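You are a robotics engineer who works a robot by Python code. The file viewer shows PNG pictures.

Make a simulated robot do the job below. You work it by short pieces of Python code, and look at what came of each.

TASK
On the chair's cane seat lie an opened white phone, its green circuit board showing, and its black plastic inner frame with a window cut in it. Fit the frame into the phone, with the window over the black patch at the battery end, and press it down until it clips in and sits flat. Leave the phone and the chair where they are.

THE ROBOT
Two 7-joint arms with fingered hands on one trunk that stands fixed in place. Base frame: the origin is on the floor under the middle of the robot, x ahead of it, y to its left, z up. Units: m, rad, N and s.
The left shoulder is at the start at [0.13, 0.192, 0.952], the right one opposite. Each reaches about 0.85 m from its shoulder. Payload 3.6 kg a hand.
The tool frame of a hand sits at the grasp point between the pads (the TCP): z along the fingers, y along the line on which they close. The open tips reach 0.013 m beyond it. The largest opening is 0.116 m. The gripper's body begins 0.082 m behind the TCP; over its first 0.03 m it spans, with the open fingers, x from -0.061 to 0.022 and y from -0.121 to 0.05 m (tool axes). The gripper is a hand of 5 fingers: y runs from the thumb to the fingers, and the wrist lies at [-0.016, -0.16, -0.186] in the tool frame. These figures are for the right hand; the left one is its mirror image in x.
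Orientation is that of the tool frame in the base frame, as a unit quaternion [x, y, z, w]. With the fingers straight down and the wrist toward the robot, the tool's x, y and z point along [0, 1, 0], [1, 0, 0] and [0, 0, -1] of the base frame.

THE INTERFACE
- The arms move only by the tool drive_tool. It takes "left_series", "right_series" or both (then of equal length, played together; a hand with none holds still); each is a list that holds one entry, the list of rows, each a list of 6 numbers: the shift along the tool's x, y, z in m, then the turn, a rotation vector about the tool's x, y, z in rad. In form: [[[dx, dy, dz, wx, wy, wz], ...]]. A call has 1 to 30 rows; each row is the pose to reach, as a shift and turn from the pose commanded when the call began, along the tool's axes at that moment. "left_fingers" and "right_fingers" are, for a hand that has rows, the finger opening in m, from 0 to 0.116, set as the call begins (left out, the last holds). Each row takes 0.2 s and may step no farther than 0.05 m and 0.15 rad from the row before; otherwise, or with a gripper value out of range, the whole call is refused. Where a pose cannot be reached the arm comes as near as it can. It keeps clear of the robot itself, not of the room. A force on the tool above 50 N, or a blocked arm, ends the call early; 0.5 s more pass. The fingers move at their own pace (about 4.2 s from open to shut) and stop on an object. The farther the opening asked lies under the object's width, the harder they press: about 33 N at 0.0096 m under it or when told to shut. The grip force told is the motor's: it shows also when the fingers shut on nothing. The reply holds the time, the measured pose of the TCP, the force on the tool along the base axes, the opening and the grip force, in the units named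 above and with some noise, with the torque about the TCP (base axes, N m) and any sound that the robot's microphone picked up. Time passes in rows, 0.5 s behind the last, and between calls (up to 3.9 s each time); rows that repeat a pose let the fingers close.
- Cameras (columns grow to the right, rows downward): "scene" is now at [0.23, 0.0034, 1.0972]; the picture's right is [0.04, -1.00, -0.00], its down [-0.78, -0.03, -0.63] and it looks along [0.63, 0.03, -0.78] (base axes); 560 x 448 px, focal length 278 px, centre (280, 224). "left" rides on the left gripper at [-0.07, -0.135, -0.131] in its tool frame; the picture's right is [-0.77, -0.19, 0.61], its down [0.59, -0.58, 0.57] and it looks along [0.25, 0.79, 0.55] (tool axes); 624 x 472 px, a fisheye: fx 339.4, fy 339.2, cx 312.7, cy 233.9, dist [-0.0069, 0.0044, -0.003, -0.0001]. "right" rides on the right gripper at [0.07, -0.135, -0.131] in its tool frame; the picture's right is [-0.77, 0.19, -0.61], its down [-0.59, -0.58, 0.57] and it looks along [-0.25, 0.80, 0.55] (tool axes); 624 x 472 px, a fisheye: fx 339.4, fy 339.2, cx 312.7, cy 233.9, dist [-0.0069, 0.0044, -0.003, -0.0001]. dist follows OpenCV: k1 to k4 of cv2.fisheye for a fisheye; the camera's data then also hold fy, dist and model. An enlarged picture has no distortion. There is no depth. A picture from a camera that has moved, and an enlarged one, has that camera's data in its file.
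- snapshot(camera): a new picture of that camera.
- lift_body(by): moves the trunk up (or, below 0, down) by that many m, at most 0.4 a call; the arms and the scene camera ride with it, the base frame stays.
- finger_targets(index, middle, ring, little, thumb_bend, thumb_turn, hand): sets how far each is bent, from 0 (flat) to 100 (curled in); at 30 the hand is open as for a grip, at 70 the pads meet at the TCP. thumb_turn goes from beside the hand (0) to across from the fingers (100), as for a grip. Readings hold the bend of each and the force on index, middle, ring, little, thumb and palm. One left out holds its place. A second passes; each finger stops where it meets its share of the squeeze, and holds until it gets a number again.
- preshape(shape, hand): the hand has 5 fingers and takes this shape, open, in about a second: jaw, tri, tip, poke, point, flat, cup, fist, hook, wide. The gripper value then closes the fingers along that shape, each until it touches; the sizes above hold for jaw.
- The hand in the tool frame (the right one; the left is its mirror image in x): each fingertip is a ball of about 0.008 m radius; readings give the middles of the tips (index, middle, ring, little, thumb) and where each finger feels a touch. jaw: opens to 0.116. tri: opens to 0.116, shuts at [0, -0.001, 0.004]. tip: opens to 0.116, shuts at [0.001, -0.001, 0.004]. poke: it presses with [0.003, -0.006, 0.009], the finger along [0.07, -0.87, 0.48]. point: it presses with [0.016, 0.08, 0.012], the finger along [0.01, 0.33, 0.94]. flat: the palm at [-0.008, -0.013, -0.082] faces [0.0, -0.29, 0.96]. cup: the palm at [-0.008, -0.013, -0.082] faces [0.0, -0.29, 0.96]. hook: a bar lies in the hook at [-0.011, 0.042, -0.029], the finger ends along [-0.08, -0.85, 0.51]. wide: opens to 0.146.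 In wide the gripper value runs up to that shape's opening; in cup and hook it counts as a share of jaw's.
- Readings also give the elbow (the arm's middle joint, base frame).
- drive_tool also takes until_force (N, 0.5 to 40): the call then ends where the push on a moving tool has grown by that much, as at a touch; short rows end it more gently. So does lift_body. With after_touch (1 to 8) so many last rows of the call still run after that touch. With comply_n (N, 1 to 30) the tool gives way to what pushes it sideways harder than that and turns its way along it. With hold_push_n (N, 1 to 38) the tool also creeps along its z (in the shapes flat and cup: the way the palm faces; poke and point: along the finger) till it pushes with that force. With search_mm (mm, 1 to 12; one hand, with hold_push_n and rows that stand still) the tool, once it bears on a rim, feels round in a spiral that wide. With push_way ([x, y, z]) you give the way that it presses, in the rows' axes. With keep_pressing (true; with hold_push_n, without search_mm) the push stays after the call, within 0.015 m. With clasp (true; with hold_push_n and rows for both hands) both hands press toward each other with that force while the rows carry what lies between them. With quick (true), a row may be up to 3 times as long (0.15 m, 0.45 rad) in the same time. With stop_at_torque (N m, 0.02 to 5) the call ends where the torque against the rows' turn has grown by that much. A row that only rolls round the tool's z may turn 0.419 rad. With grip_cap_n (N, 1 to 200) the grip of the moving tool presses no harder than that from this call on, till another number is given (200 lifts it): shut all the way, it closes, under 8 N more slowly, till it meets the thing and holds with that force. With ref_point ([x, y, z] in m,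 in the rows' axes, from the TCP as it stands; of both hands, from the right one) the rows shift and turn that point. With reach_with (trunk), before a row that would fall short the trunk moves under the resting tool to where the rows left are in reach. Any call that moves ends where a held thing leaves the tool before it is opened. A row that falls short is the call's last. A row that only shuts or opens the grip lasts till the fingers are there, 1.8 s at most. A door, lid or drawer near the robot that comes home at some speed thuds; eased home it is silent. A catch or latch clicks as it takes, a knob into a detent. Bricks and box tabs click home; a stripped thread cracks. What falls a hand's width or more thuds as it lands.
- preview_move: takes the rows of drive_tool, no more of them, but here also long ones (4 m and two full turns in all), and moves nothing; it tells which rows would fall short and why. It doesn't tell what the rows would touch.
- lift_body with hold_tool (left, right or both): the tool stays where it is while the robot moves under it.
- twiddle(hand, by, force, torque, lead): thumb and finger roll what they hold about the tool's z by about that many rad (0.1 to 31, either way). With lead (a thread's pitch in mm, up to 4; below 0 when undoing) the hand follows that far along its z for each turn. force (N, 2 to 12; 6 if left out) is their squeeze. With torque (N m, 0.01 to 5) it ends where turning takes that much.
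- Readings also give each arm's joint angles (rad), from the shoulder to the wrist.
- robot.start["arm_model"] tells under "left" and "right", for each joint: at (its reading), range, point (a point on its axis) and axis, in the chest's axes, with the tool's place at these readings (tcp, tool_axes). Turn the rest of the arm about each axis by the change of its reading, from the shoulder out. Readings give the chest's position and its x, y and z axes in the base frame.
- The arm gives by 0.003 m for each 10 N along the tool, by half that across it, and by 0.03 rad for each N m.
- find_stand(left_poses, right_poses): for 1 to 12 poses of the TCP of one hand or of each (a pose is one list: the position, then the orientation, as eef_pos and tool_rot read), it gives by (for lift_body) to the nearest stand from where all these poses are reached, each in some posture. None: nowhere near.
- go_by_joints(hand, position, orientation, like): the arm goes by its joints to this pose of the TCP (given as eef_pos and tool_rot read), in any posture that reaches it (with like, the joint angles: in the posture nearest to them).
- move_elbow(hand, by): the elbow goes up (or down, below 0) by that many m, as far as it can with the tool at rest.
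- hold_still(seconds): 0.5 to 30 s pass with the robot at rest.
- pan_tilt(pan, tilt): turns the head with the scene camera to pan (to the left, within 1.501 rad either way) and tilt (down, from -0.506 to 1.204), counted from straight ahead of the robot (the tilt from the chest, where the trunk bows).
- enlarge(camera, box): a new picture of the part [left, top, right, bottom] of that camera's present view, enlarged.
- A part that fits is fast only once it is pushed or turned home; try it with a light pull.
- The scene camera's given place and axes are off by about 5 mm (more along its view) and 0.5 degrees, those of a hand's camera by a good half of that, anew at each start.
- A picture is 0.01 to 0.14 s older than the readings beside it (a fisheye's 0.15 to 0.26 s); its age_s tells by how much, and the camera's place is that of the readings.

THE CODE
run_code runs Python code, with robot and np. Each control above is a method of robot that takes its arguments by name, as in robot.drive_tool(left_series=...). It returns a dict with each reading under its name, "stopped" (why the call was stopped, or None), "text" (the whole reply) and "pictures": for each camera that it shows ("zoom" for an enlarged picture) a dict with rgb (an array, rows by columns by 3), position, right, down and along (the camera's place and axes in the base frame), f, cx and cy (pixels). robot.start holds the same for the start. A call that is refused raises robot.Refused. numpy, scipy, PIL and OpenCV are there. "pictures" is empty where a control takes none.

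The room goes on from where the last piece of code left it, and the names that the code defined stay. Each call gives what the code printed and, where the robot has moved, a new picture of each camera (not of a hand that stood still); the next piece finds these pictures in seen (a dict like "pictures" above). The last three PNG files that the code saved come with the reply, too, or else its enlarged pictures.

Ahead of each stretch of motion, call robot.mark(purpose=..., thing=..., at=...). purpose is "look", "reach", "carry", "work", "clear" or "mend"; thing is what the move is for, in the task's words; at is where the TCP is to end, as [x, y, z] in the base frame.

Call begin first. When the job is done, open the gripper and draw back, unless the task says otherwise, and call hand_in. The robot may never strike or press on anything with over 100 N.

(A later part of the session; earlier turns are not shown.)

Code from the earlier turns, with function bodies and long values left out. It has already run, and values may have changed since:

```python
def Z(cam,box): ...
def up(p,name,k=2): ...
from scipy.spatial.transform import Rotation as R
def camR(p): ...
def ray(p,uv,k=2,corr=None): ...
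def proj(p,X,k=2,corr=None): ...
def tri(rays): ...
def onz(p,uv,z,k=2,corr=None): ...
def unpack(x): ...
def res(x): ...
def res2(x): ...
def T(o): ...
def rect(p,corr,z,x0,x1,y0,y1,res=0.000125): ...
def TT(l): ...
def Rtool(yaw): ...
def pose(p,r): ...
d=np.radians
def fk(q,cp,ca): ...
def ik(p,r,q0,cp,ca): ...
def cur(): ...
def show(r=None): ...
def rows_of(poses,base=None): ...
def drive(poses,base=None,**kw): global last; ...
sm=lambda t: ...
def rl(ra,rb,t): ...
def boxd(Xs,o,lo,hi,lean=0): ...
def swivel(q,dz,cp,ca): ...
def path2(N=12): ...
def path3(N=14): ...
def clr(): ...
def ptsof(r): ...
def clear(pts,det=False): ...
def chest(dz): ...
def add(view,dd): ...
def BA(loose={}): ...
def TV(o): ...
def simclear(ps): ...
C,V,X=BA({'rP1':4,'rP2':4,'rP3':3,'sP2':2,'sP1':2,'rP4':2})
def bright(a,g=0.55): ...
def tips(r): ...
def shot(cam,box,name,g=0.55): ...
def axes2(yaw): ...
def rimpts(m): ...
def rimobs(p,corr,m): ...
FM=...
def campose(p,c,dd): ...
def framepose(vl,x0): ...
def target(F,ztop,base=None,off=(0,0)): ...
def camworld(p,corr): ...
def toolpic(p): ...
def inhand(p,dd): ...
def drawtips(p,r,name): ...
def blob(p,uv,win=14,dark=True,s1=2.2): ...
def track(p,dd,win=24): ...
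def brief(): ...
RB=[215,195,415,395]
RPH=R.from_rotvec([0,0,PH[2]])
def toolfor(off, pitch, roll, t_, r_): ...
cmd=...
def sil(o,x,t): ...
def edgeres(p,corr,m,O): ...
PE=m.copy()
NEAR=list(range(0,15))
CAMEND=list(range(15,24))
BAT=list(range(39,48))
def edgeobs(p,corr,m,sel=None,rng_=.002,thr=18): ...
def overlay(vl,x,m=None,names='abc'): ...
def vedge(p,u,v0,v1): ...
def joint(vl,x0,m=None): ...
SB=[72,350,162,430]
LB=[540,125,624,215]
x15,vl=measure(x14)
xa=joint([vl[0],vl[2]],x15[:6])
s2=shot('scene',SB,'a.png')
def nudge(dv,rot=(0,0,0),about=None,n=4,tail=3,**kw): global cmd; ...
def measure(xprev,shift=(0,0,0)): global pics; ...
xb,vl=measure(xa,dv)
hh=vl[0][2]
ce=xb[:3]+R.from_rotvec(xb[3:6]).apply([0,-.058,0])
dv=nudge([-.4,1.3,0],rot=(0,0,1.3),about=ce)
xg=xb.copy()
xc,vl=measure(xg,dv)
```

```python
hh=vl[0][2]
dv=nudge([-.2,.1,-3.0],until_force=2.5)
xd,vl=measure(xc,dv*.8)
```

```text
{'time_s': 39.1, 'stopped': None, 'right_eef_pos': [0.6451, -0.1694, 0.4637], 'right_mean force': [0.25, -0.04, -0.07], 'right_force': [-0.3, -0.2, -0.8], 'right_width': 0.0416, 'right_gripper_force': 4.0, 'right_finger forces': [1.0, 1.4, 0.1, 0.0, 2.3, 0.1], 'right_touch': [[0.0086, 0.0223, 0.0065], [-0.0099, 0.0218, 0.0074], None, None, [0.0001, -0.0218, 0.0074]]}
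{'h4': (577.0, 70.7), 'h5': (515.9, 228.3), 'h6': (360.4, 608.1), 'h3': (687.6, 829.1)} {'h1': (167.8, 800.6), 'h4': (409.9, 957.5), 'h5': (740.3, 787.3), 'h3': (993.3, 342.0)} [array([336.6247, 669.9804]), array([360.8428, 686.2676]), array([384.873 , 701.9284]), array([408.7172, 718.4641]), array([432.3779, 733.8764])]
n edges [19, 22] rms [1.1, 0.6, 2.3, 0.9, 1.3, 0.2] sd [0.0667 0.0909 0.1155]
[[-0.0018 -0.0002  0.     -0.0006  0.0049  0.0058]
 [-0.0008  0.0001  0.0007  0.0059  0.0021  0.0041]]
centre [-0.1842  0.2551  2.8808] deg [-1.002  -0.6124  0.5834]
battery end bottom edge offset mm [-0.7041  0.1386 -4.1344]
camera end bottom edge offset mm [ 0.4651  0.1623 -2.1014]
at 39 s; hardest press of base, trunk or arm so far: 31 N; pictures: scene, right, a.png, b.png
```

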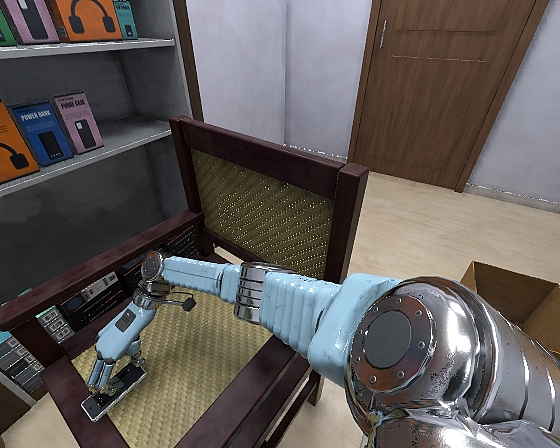

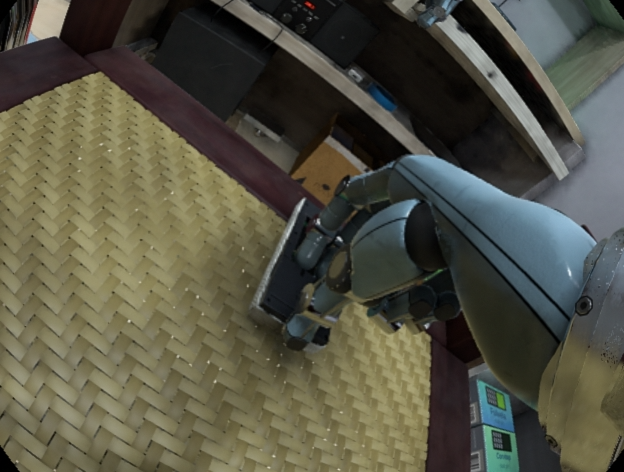

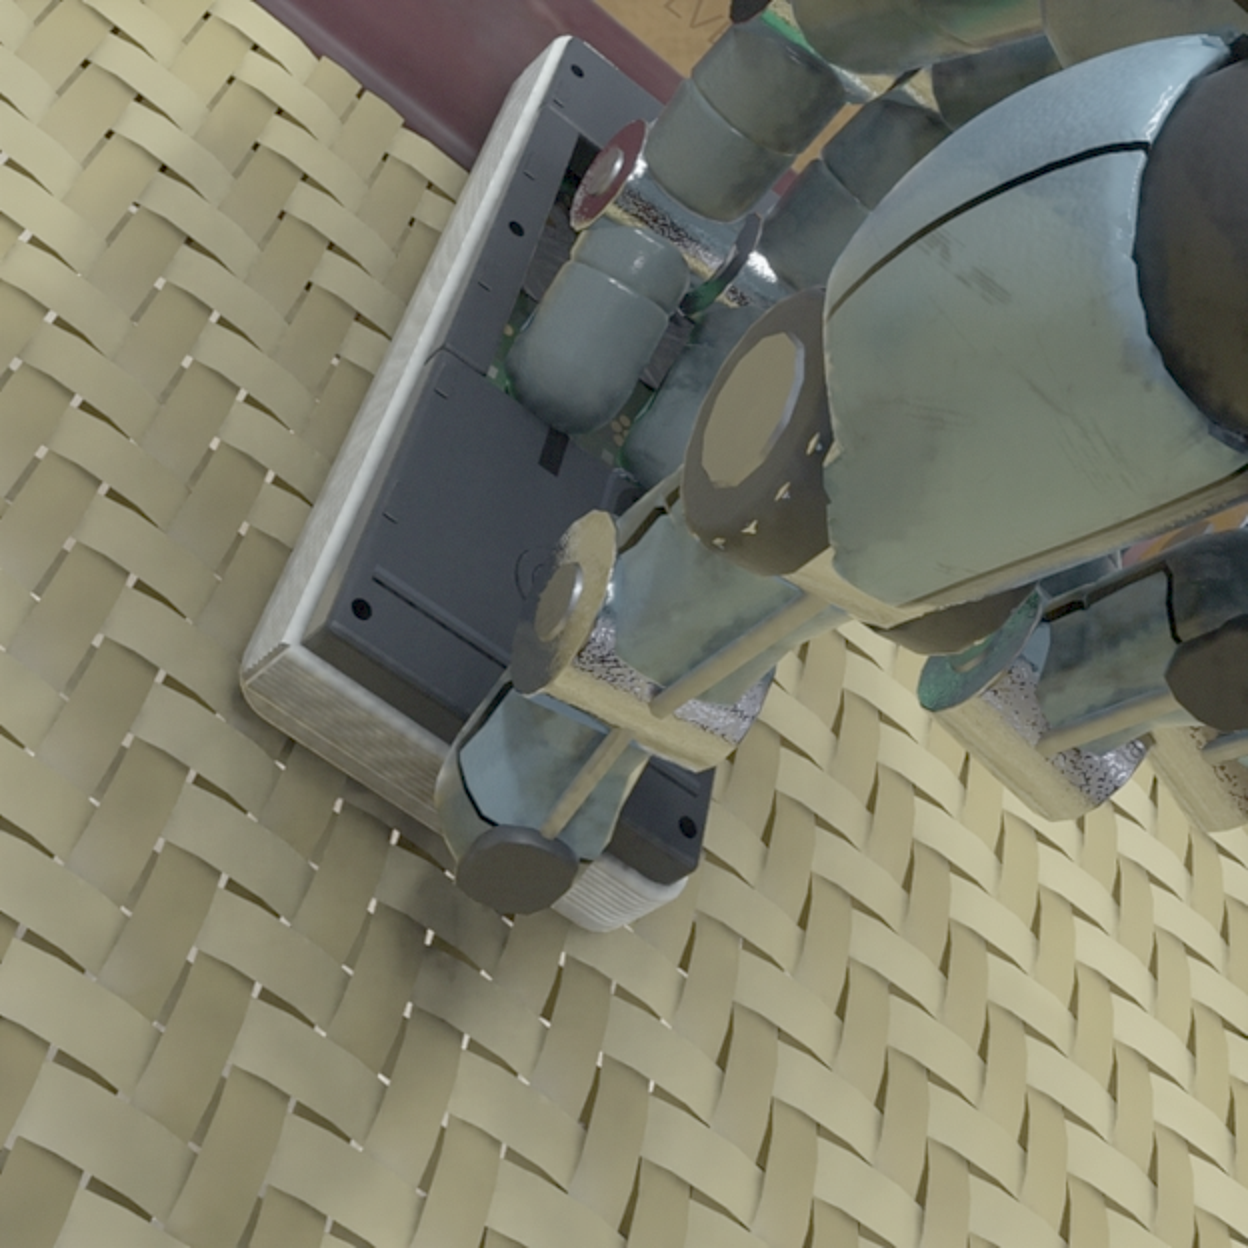

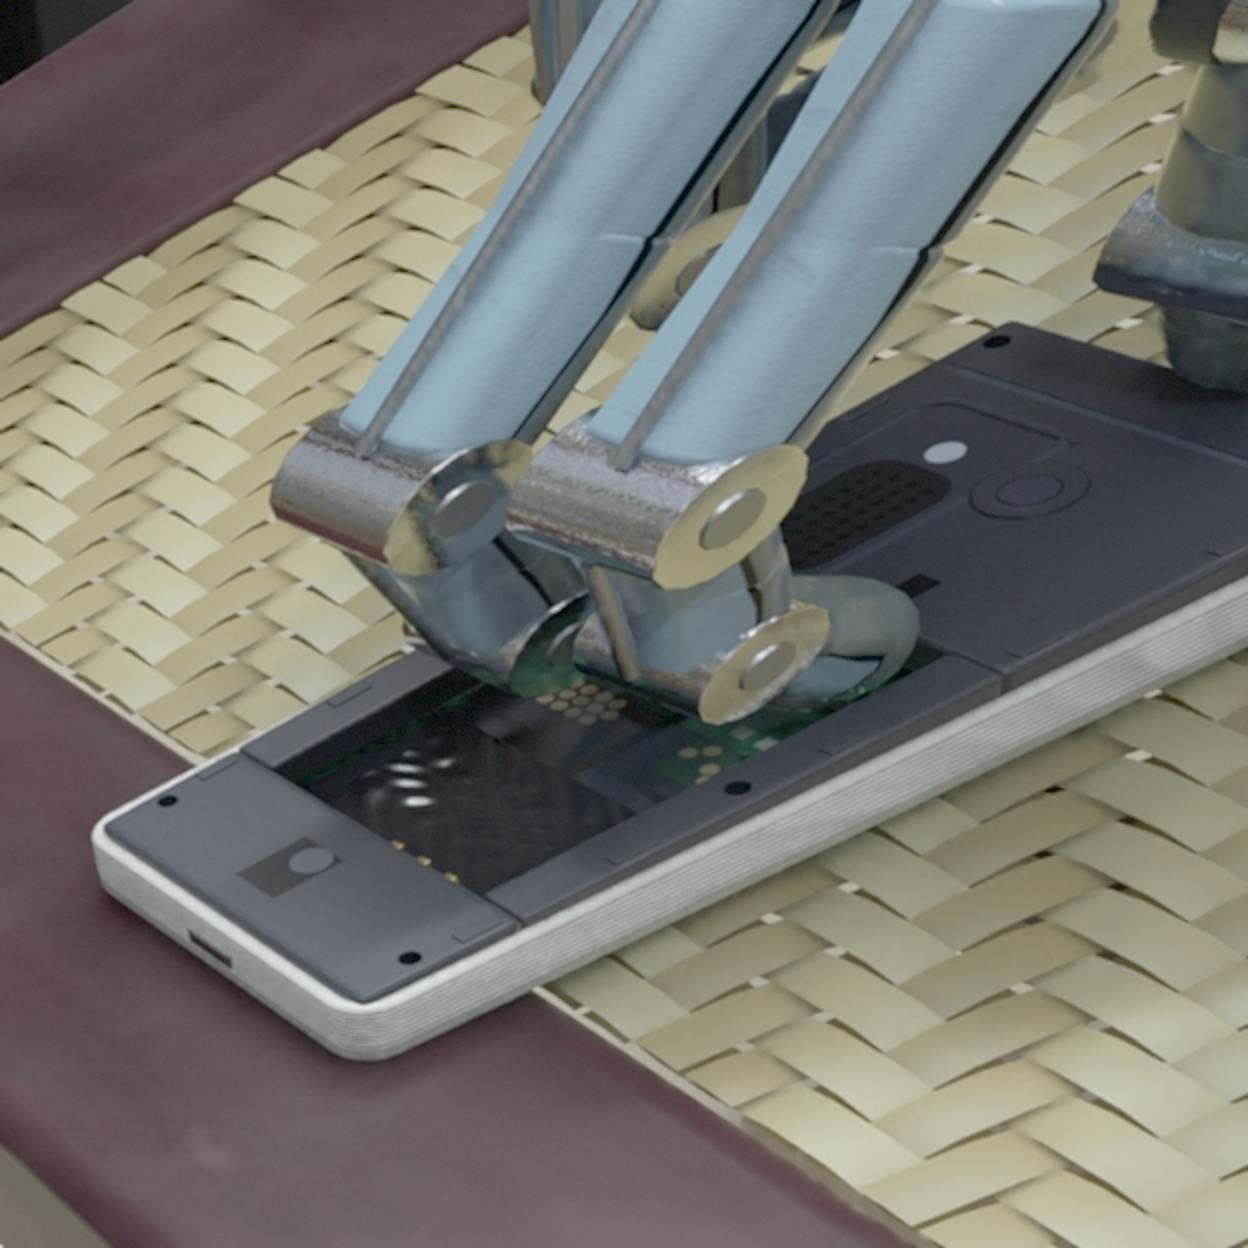

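```python
hh=vl[0][2]
robot.mark(purpose='clear',thing='black plastic inner frame',at=list(map(float,cur()[0])))
last=robot.drive_tool(right_series=[[[0,0,0,0,0,0]]*4],right_fingers=0.050,grip_cap_n=200);show()
xe,vl=measure(xd,np.array([0,0,-.0015]))
```

```text
time_s: 40.7
right_eef_pos: [0.6451, -0.1695, 0.4637]
right_tool_rot: [0.054, 0.998, -0.014, 0.001]
right_force: [0.3, 0.3, 0.5]
right_mean force: [-0.04, 0.16, -0.07]
right_wrist_torque: [0.0, -0.02, 0.02]
right_width: 0.0496
right_gripper_force: 0.1
right_shape: tri
right_bend: [53.0, 53.0, 95.0, 96.0, 53.0, 100.0]
right_finger forces: [0.1, 0.0, 0.0, 0.1, 0.0, 0.0]
right_fingertips: [[0.0091, 0.0318, 0.0054], [-0.0088, 0.0326, 0.0051], [-0.0264, -0.0271, -0.0505], [-0.0366, -0.0293, -0.0598], [-0.0007, -0.0328, 0.0048]]
right_joint angles: [1.045, 0.658, -0.443, 0.749, 1.686, -1.276, -1.649]
right_elbow: [0.3647, -0.3195, 0.7486]
right joints allow a turn about the tool's z of: [3.142, 0.0]
trunk travel left (down, up): [-0.129, 0.634]
chest position: [0.1152, -0.0005, 0.9364]
hardest press of base, trunk or arm so far: 31 N
stops so far: 2
{'h4': (572.6, 77.5), 'h5': (506.9, 239.8), 'h6': (338.9, 627.1), 'h3': (662.1, 846.7)} {'h1': (171.6, 805.2), 'h4': (413.3, 960.3), 'h5': (741.9, 796.0), 'h3': (999.5, 363.2)} [array([342.6675, 675.2639]), array([366.854 , 691.7635]), array([390.8542, 707.6361]), array([414.6705, 723.3832]), array([438.3048, 739.0061])]
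n edges [20, 22] rms [1.7, 0.7, 0.4, 1.2, 0.5, 0.3] sd [0.063  0.0913 0.1133]
[[-0.0022 -0.0006  0.0003 -0.0023  0.0071  0.0113]
 [-0.0005 -0.0001  0.0012  0.0078  0.001   0.0065]]
centre [-0.0777  0.0651  0.1427] deg [0.4999 0.0341 0.1744]
battery end bottom edge offset mm [-0.2577  0.1149 -5.3514]
camera end bottom edge offset mm [ 0.0949  0.1199 -6.3628]
at 41 s; hardest press of base, trunk or arm so far: 31 N; pictures: scene, right, a.png, b.png
```

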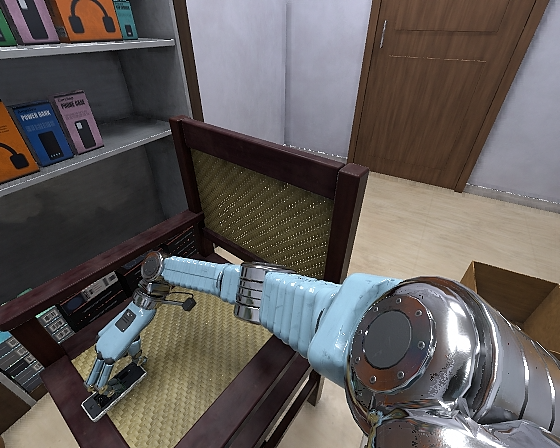

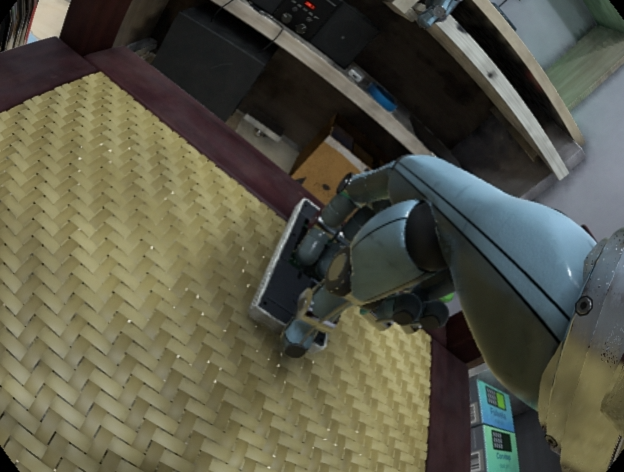

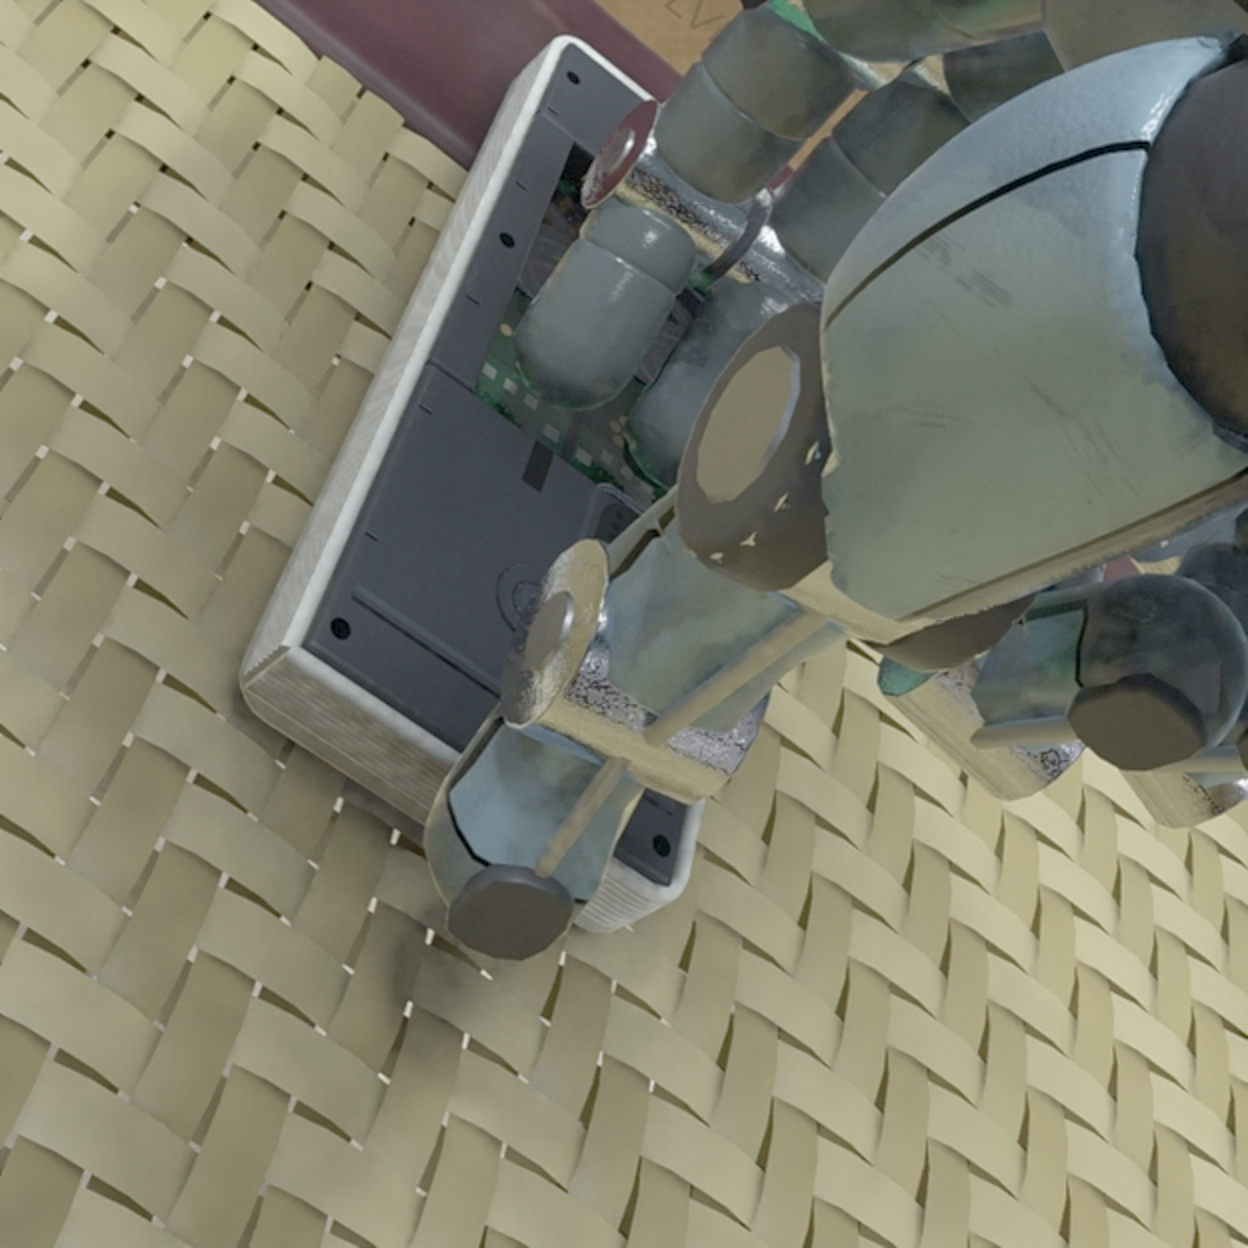

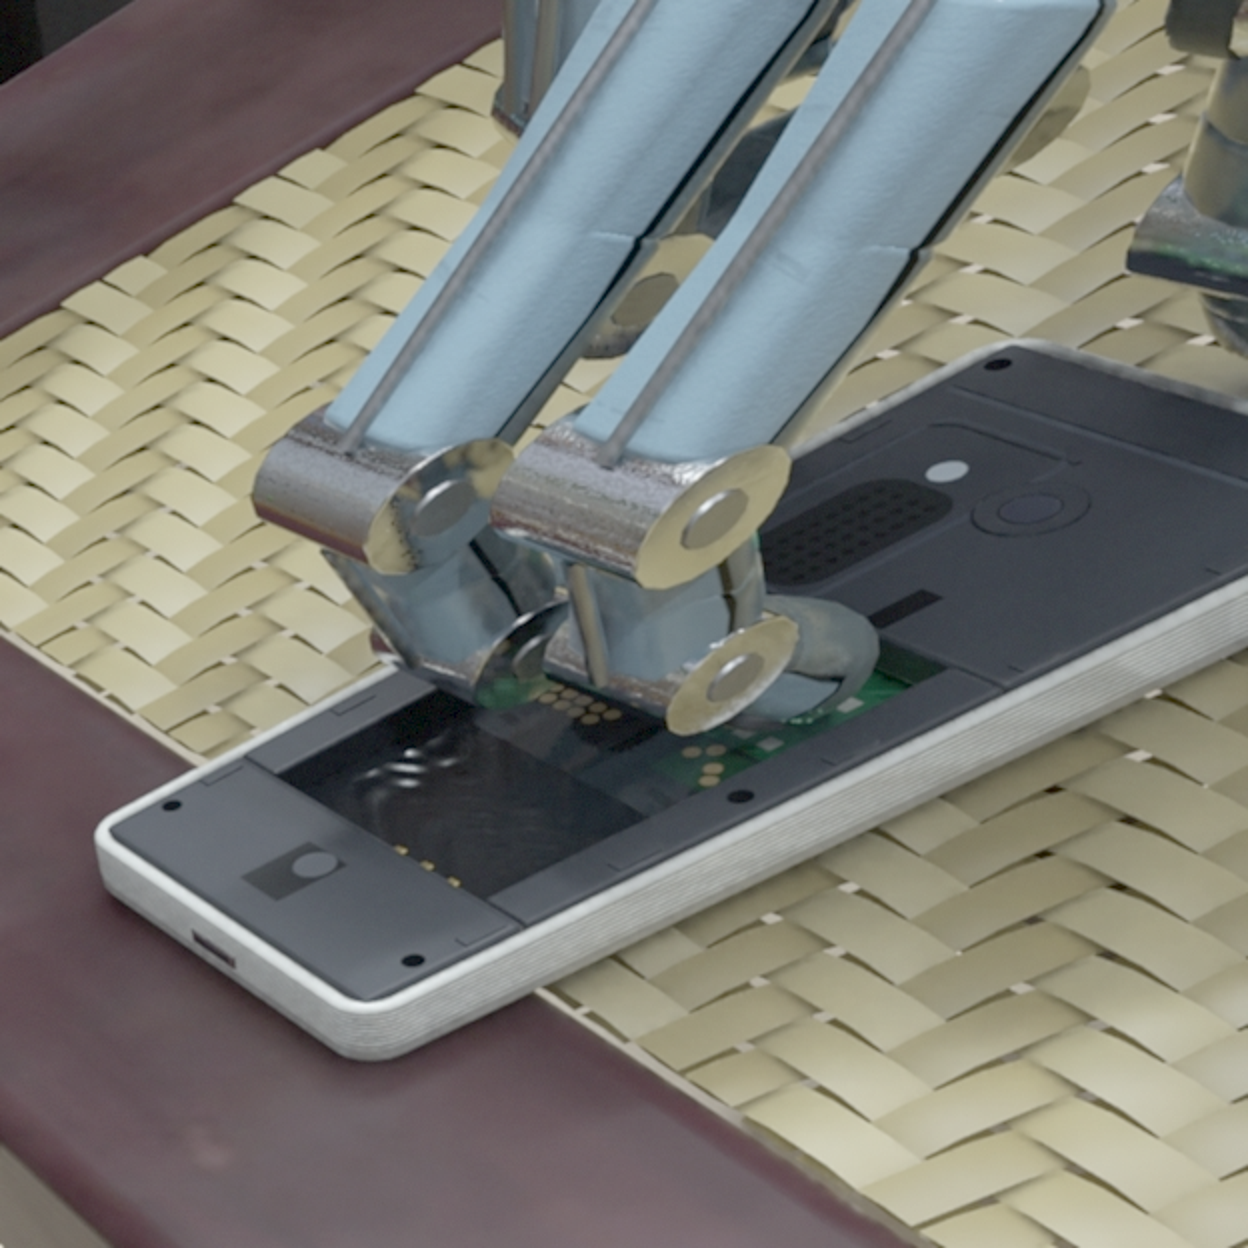

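```python
pics_rest=pics;vl_rest=vl
PC=np.array([PE[0]-.0006,PE[1],0.4715]);rC=Rtool(d(90)+PE[2])
robot.mark(purpose='reach',thing='black plastic inner frame',at=list(map(float,PC)))
p0,r0=cmd;ps=[]
for t in np.linspace(0,1,8)[1:]:
    a=sm((t-.15)/.85);ps.append((np.r_[(p0+(PC-p0)*a)[:2],p0[2]+(PC[2]+.002-p0[2])*sm(t/.4)-.002*sm((t-.6)/.4)],rl(r0,rC,a)))
print(simclear(ps+[(PC-[0,0,.02],rC)]).min(0))
drive(ps,base=cmd,right_fingers=0.077);cmd=ps[-1];brief()
tp=RPH.inv().apply(tips(last)-[PE[0],PE[1],.4523])*1000;print(tp)
if last['stopped'] is None and 42<tp[0,1]<51 and 42<tp[1,1]<51 and -51<tp[4,1]<-40:
    robot.mark(purpose='work',thing='black plastic inner frame',at=[float(PC[0]),float(PC[1]),0.461])
    zs_=np.r_[.002,.004,np.arange(.0055,.0226,.001)]
    last=robot.drive_tool(right_series=[[[0,0,float(z),0,0,0] for z in zs_]],until_force=22);show();print(clr())
    print(RPH.inv().apply(tips(last)-[PE[0],PE[1],.4523])*1000)
rq=shot('right',[215,195,425,405],'a.png');lq=shot('left',LB,'b.png');sq=shot('scene',SB,'c.png')
```

```text
[0.1755 0.0943 0.7425 0.6539 0.    ]
{'time_s': 42.4, 'stopped': None, 'right_eef_pos': [0.6497, -0.1358, 0.4695], 'right_mean force': None, 'right_force': [0.4, 0.9, -0.2], 'right_width': 0.0774, 'right_gripper_force': 0.1, 'right_finger forces': [0.0, 0.0, 0.0, 0.0, 0.0, 0.1], 'right_touch': None}
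[[-10.0062  44.7641  11.2835]
 [  8.2942  44.7077  11.259 ]
 [ 25.235  -27.8533  67.8556]
 [ 35.4018 -30.0127  77.2013]
 [ -0.9867 -47.814   11.7816]]
time_s: 46.3
right_eef_pos: [0.6511, -0.1342, 0.4654]
right_tool_rot: [0.059, 0.998, 0.01, 0.0]
right_force: [-0.9, -1.3, 5.4]
right_wrist_torque: [0.17, 0.06, 0.03]
right_width: 0.0776
right_gripper_force: 0.0
right_shape: tri
right_bend: [43.0, 43.0, 95.0, 96.0, 44.0, 99.0]
right_finger forces: [4.3, 0.0, 0.0, 0.0, 0.5, 0.0]
right_fingertips: [[0.0084, 0.0475, 0.0056], [-0.0089, 0.0466, 0.0052], [-0.0264, -0.0271, -0.0505], [-0.0366, -0.0293, -0.0598], [-0.0006, -0.046, 0.0062]]
right_touch: [[0.0132, 0.0488, 0.0141], -, -, -, [0.0004, -0.0474, 0.0133]]
right_joint angles: [1.058, 0.6, -0.426, 0.742, 1.681, -1.246, -1.627]
right_elbow: [0.3691, -0.3048, 0.7402]
right joints allow a turn about the tool's z of: [2.967, 0.0]
trunk travel left (down, up): [-0.129, 0.633]
chest position: [0.115, -0.0004, 0.9363]
heard: snap
hardest press of base, trunk or arm so far: 31 N
stops so far: 2
stopped in row 17 (right hand): the force on the tool changed by as much as was asked; the commanded pose now lies on the row's line, as far along as the tool got
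[0.19  0.093]
[[ -8.6388  48.3896   8.4595]
 [  8.6687  47.627    8.8211]
 [ 26.8596 -27.0206  63.0176]
 [ 37.0902 -29.3201  72.2598]
 [  1.1422 -45.001    5.982 ]]
at 46 s; hardest press of base, trunk or arm so far: 31 N; pictures: scene, right, a.png, b.png, c.png
```

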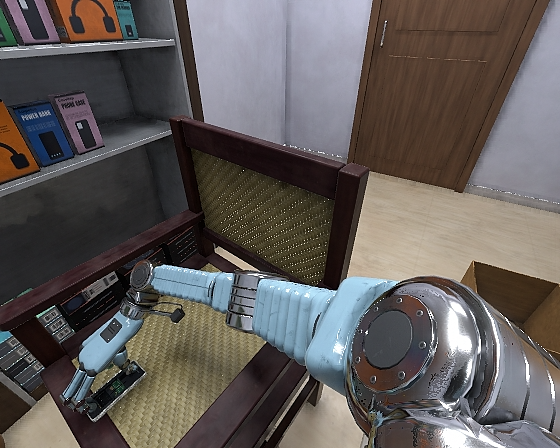

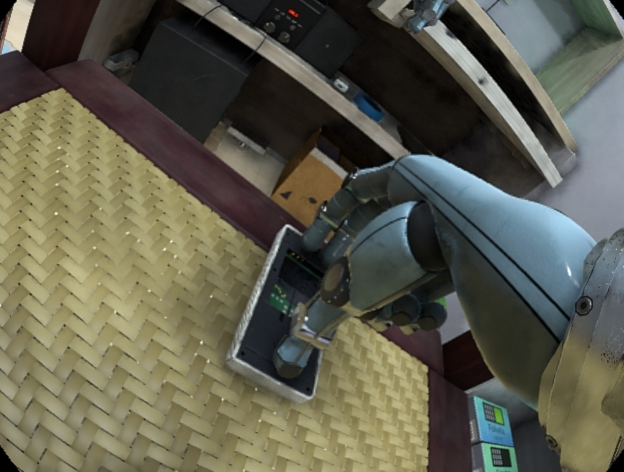

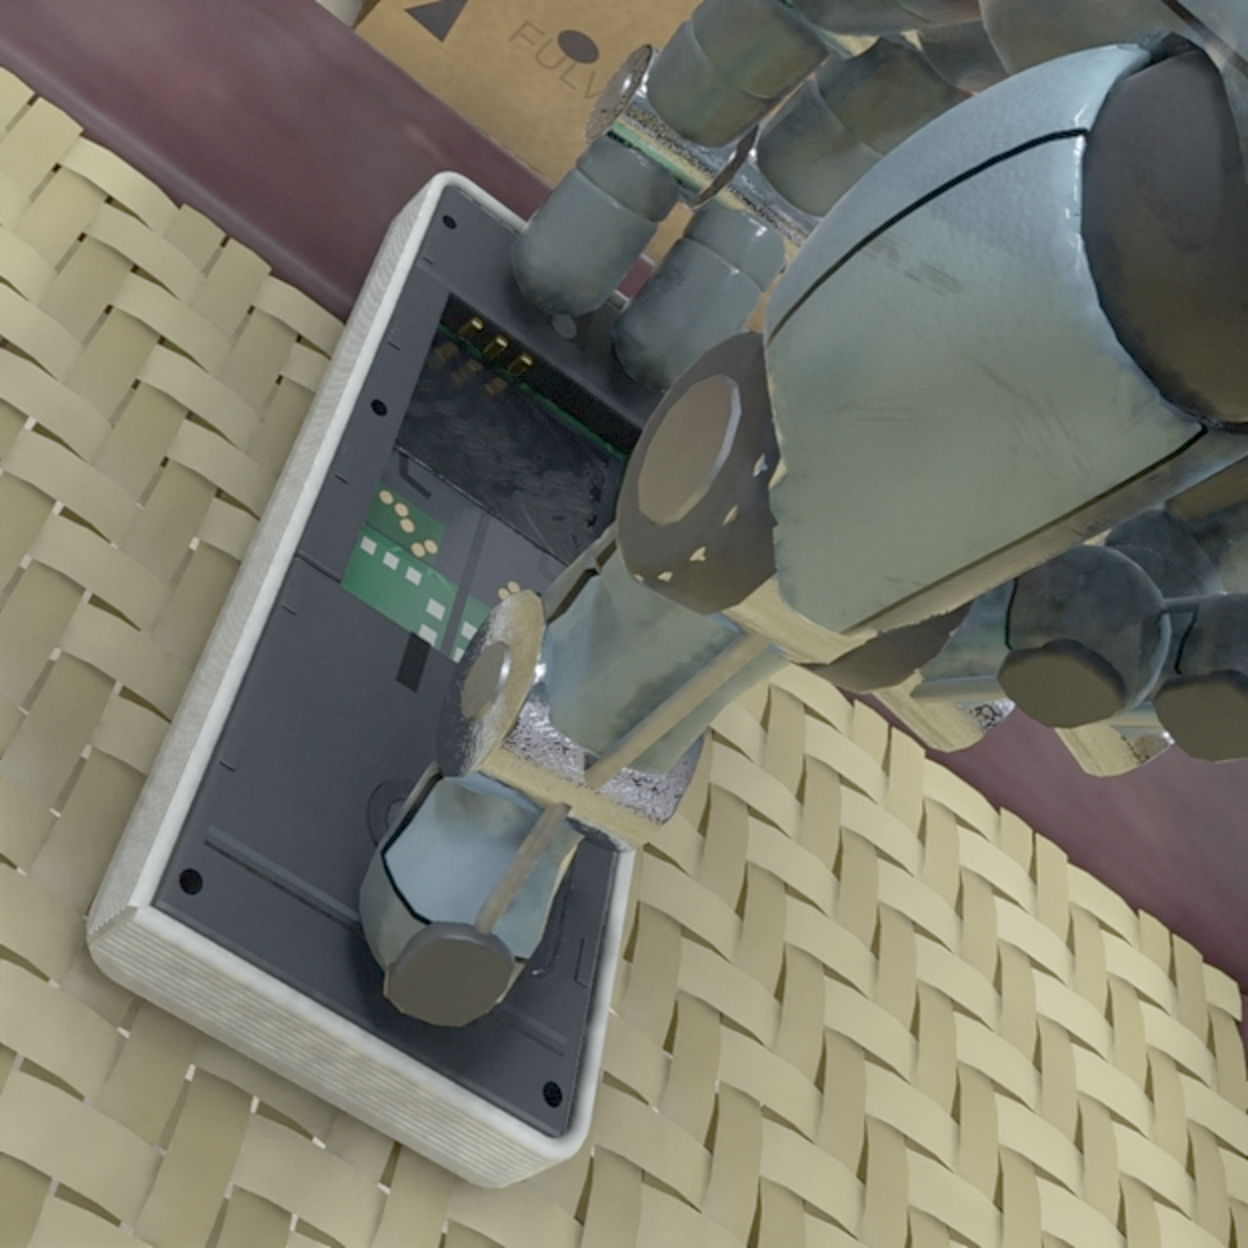

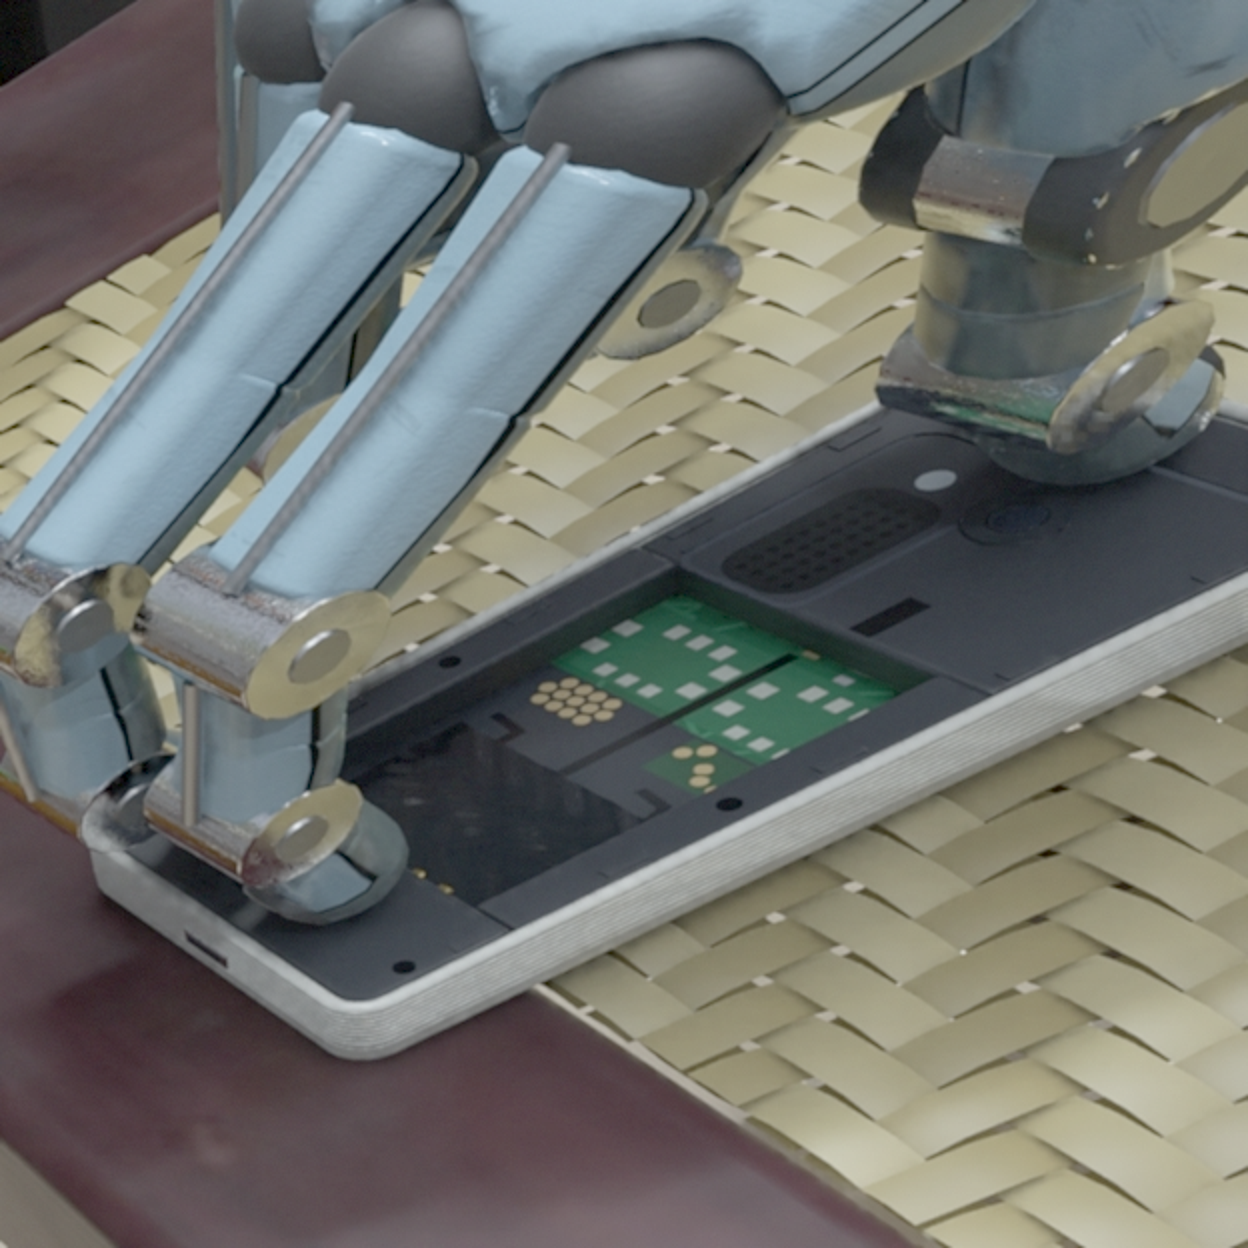

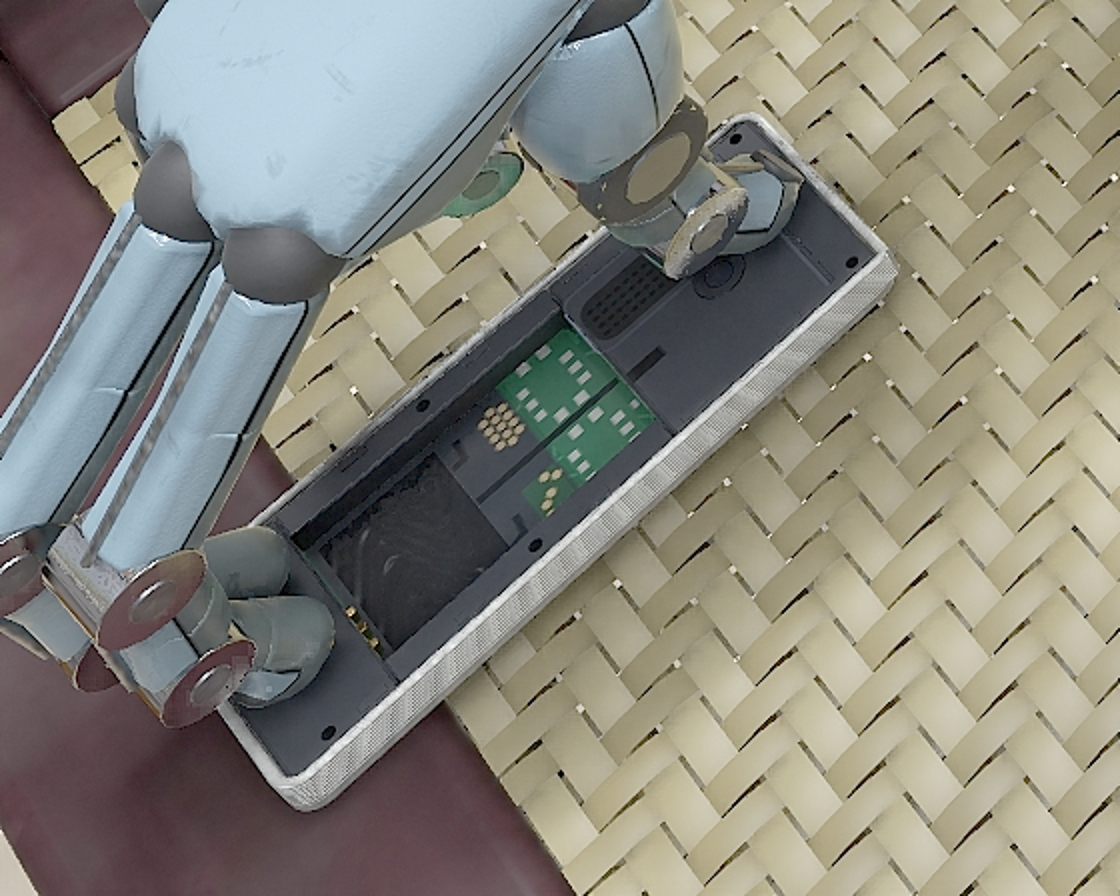

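```python
dr_=track(rq,dict(h4=(448,221),h5=(378,407),h6=(190,881),h3=(552,1094)),10)
dl=track(lq,dict(h4=(403,967),h5=(729,804),h2=(450,662)),10);dl['fl']=(935,481)
ds=track(sq,dict(h4=(328,733),h5=(535,545),h6=(852,262),h3=(736,139),h2=(422,405)),10)
ex=[(16,vedge(rq,u,917+(u-170)*.575-16,917+(u-170)*.575+16)) for u in (180,240,300,360,420,480,520)];print(dr_,dl,ds,[e[1]*2 for e in ex])
vq=[(rq,'r',dr_,NEAR,ex,{}),(lq,'l',dl,NEAR+BAT[:4],[],{}),(sq,'s',ds,NEAR+BAT[:3]+CAMEND,[],{})]
xq=joint(vq[:2],xe[:6]);xq3=joint(vq,xe[:6]);overlay([v[:4] for v in vq],xq3)
```

```text
{'h4': (449.1, 221.5), 'h5': (378.0, 407.2), 'h6': (187.2, 880.0), 'h3': (552.5, 1096.5)} {'h4': (404.0, 966.9), 'h5': (728.5, 804.1), 'h2': (450.9, 661.2), 'fl': (935, 481)} {'h4': (328.4, 732.3), 'h5': (535.7, 544.7), 'h6': (851.7, 261.9), 'h3': (735.0, 138.5), 'h2': (422.5, 404.6)} [array([180.  , 923.25]), array([240.  , 958.25]), array([300.  , 993.25]), array([ 360.  , 1028.25]), array([ 420.  , 1063.25]), array([ 480.  , 1098.25]), array([ 520.  , 1121.25])]
n edges [22, 17] rms [1.7, 0.7, 0.2, 1.2, 0.7, 0.3] sd [0.0706 0.1145 0.1294]
[[-0.0023  0.0016  0.0005 -0.0037  0.0055  0.01  ]
 [-0.0018  0.     -0.0003  0.0059  0.0046  0.0059]]
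centre [-0.136  -0.04   -1.0729] deg [ 0.3179 -0.228   0.0049]
battery end bottom edge offset mm [-0.1178 -0.0076 -6.7512]
camera end bottom edge offset mm [-0.1065 -0.0058 -7.3943]
n edges [22, 17, 26] rms [1.6, 1.2, 0.4, 1.1, 0.7, 0.4, 1.0, 1.8, 2.4] sd [0.0766 0.0665 0.1267]
[[-0.0022  0.0013  0.0004 -0.005   0.0047  0.0092]
 [-0.0016 -0.0001 -0.0006  0.005   0.004   0.0056]
 [-0.0011  0.0009  0.0006 -0.002   0.0045  0.0054]]
centre [-0.0961 -0.0943 -1.0732] deg [ 0.2752 -0.1166  0.1054]
battery end bottom edge offset mm [-0.1908 -0.0663 -6.7949]
camera end bottom edge offset mm [ 0.023  -0.0647 -7.3513]
at 46 s; hardest press of base, trunk or arm so far: 31 N; pictures: a.png, b.png, c.png
```

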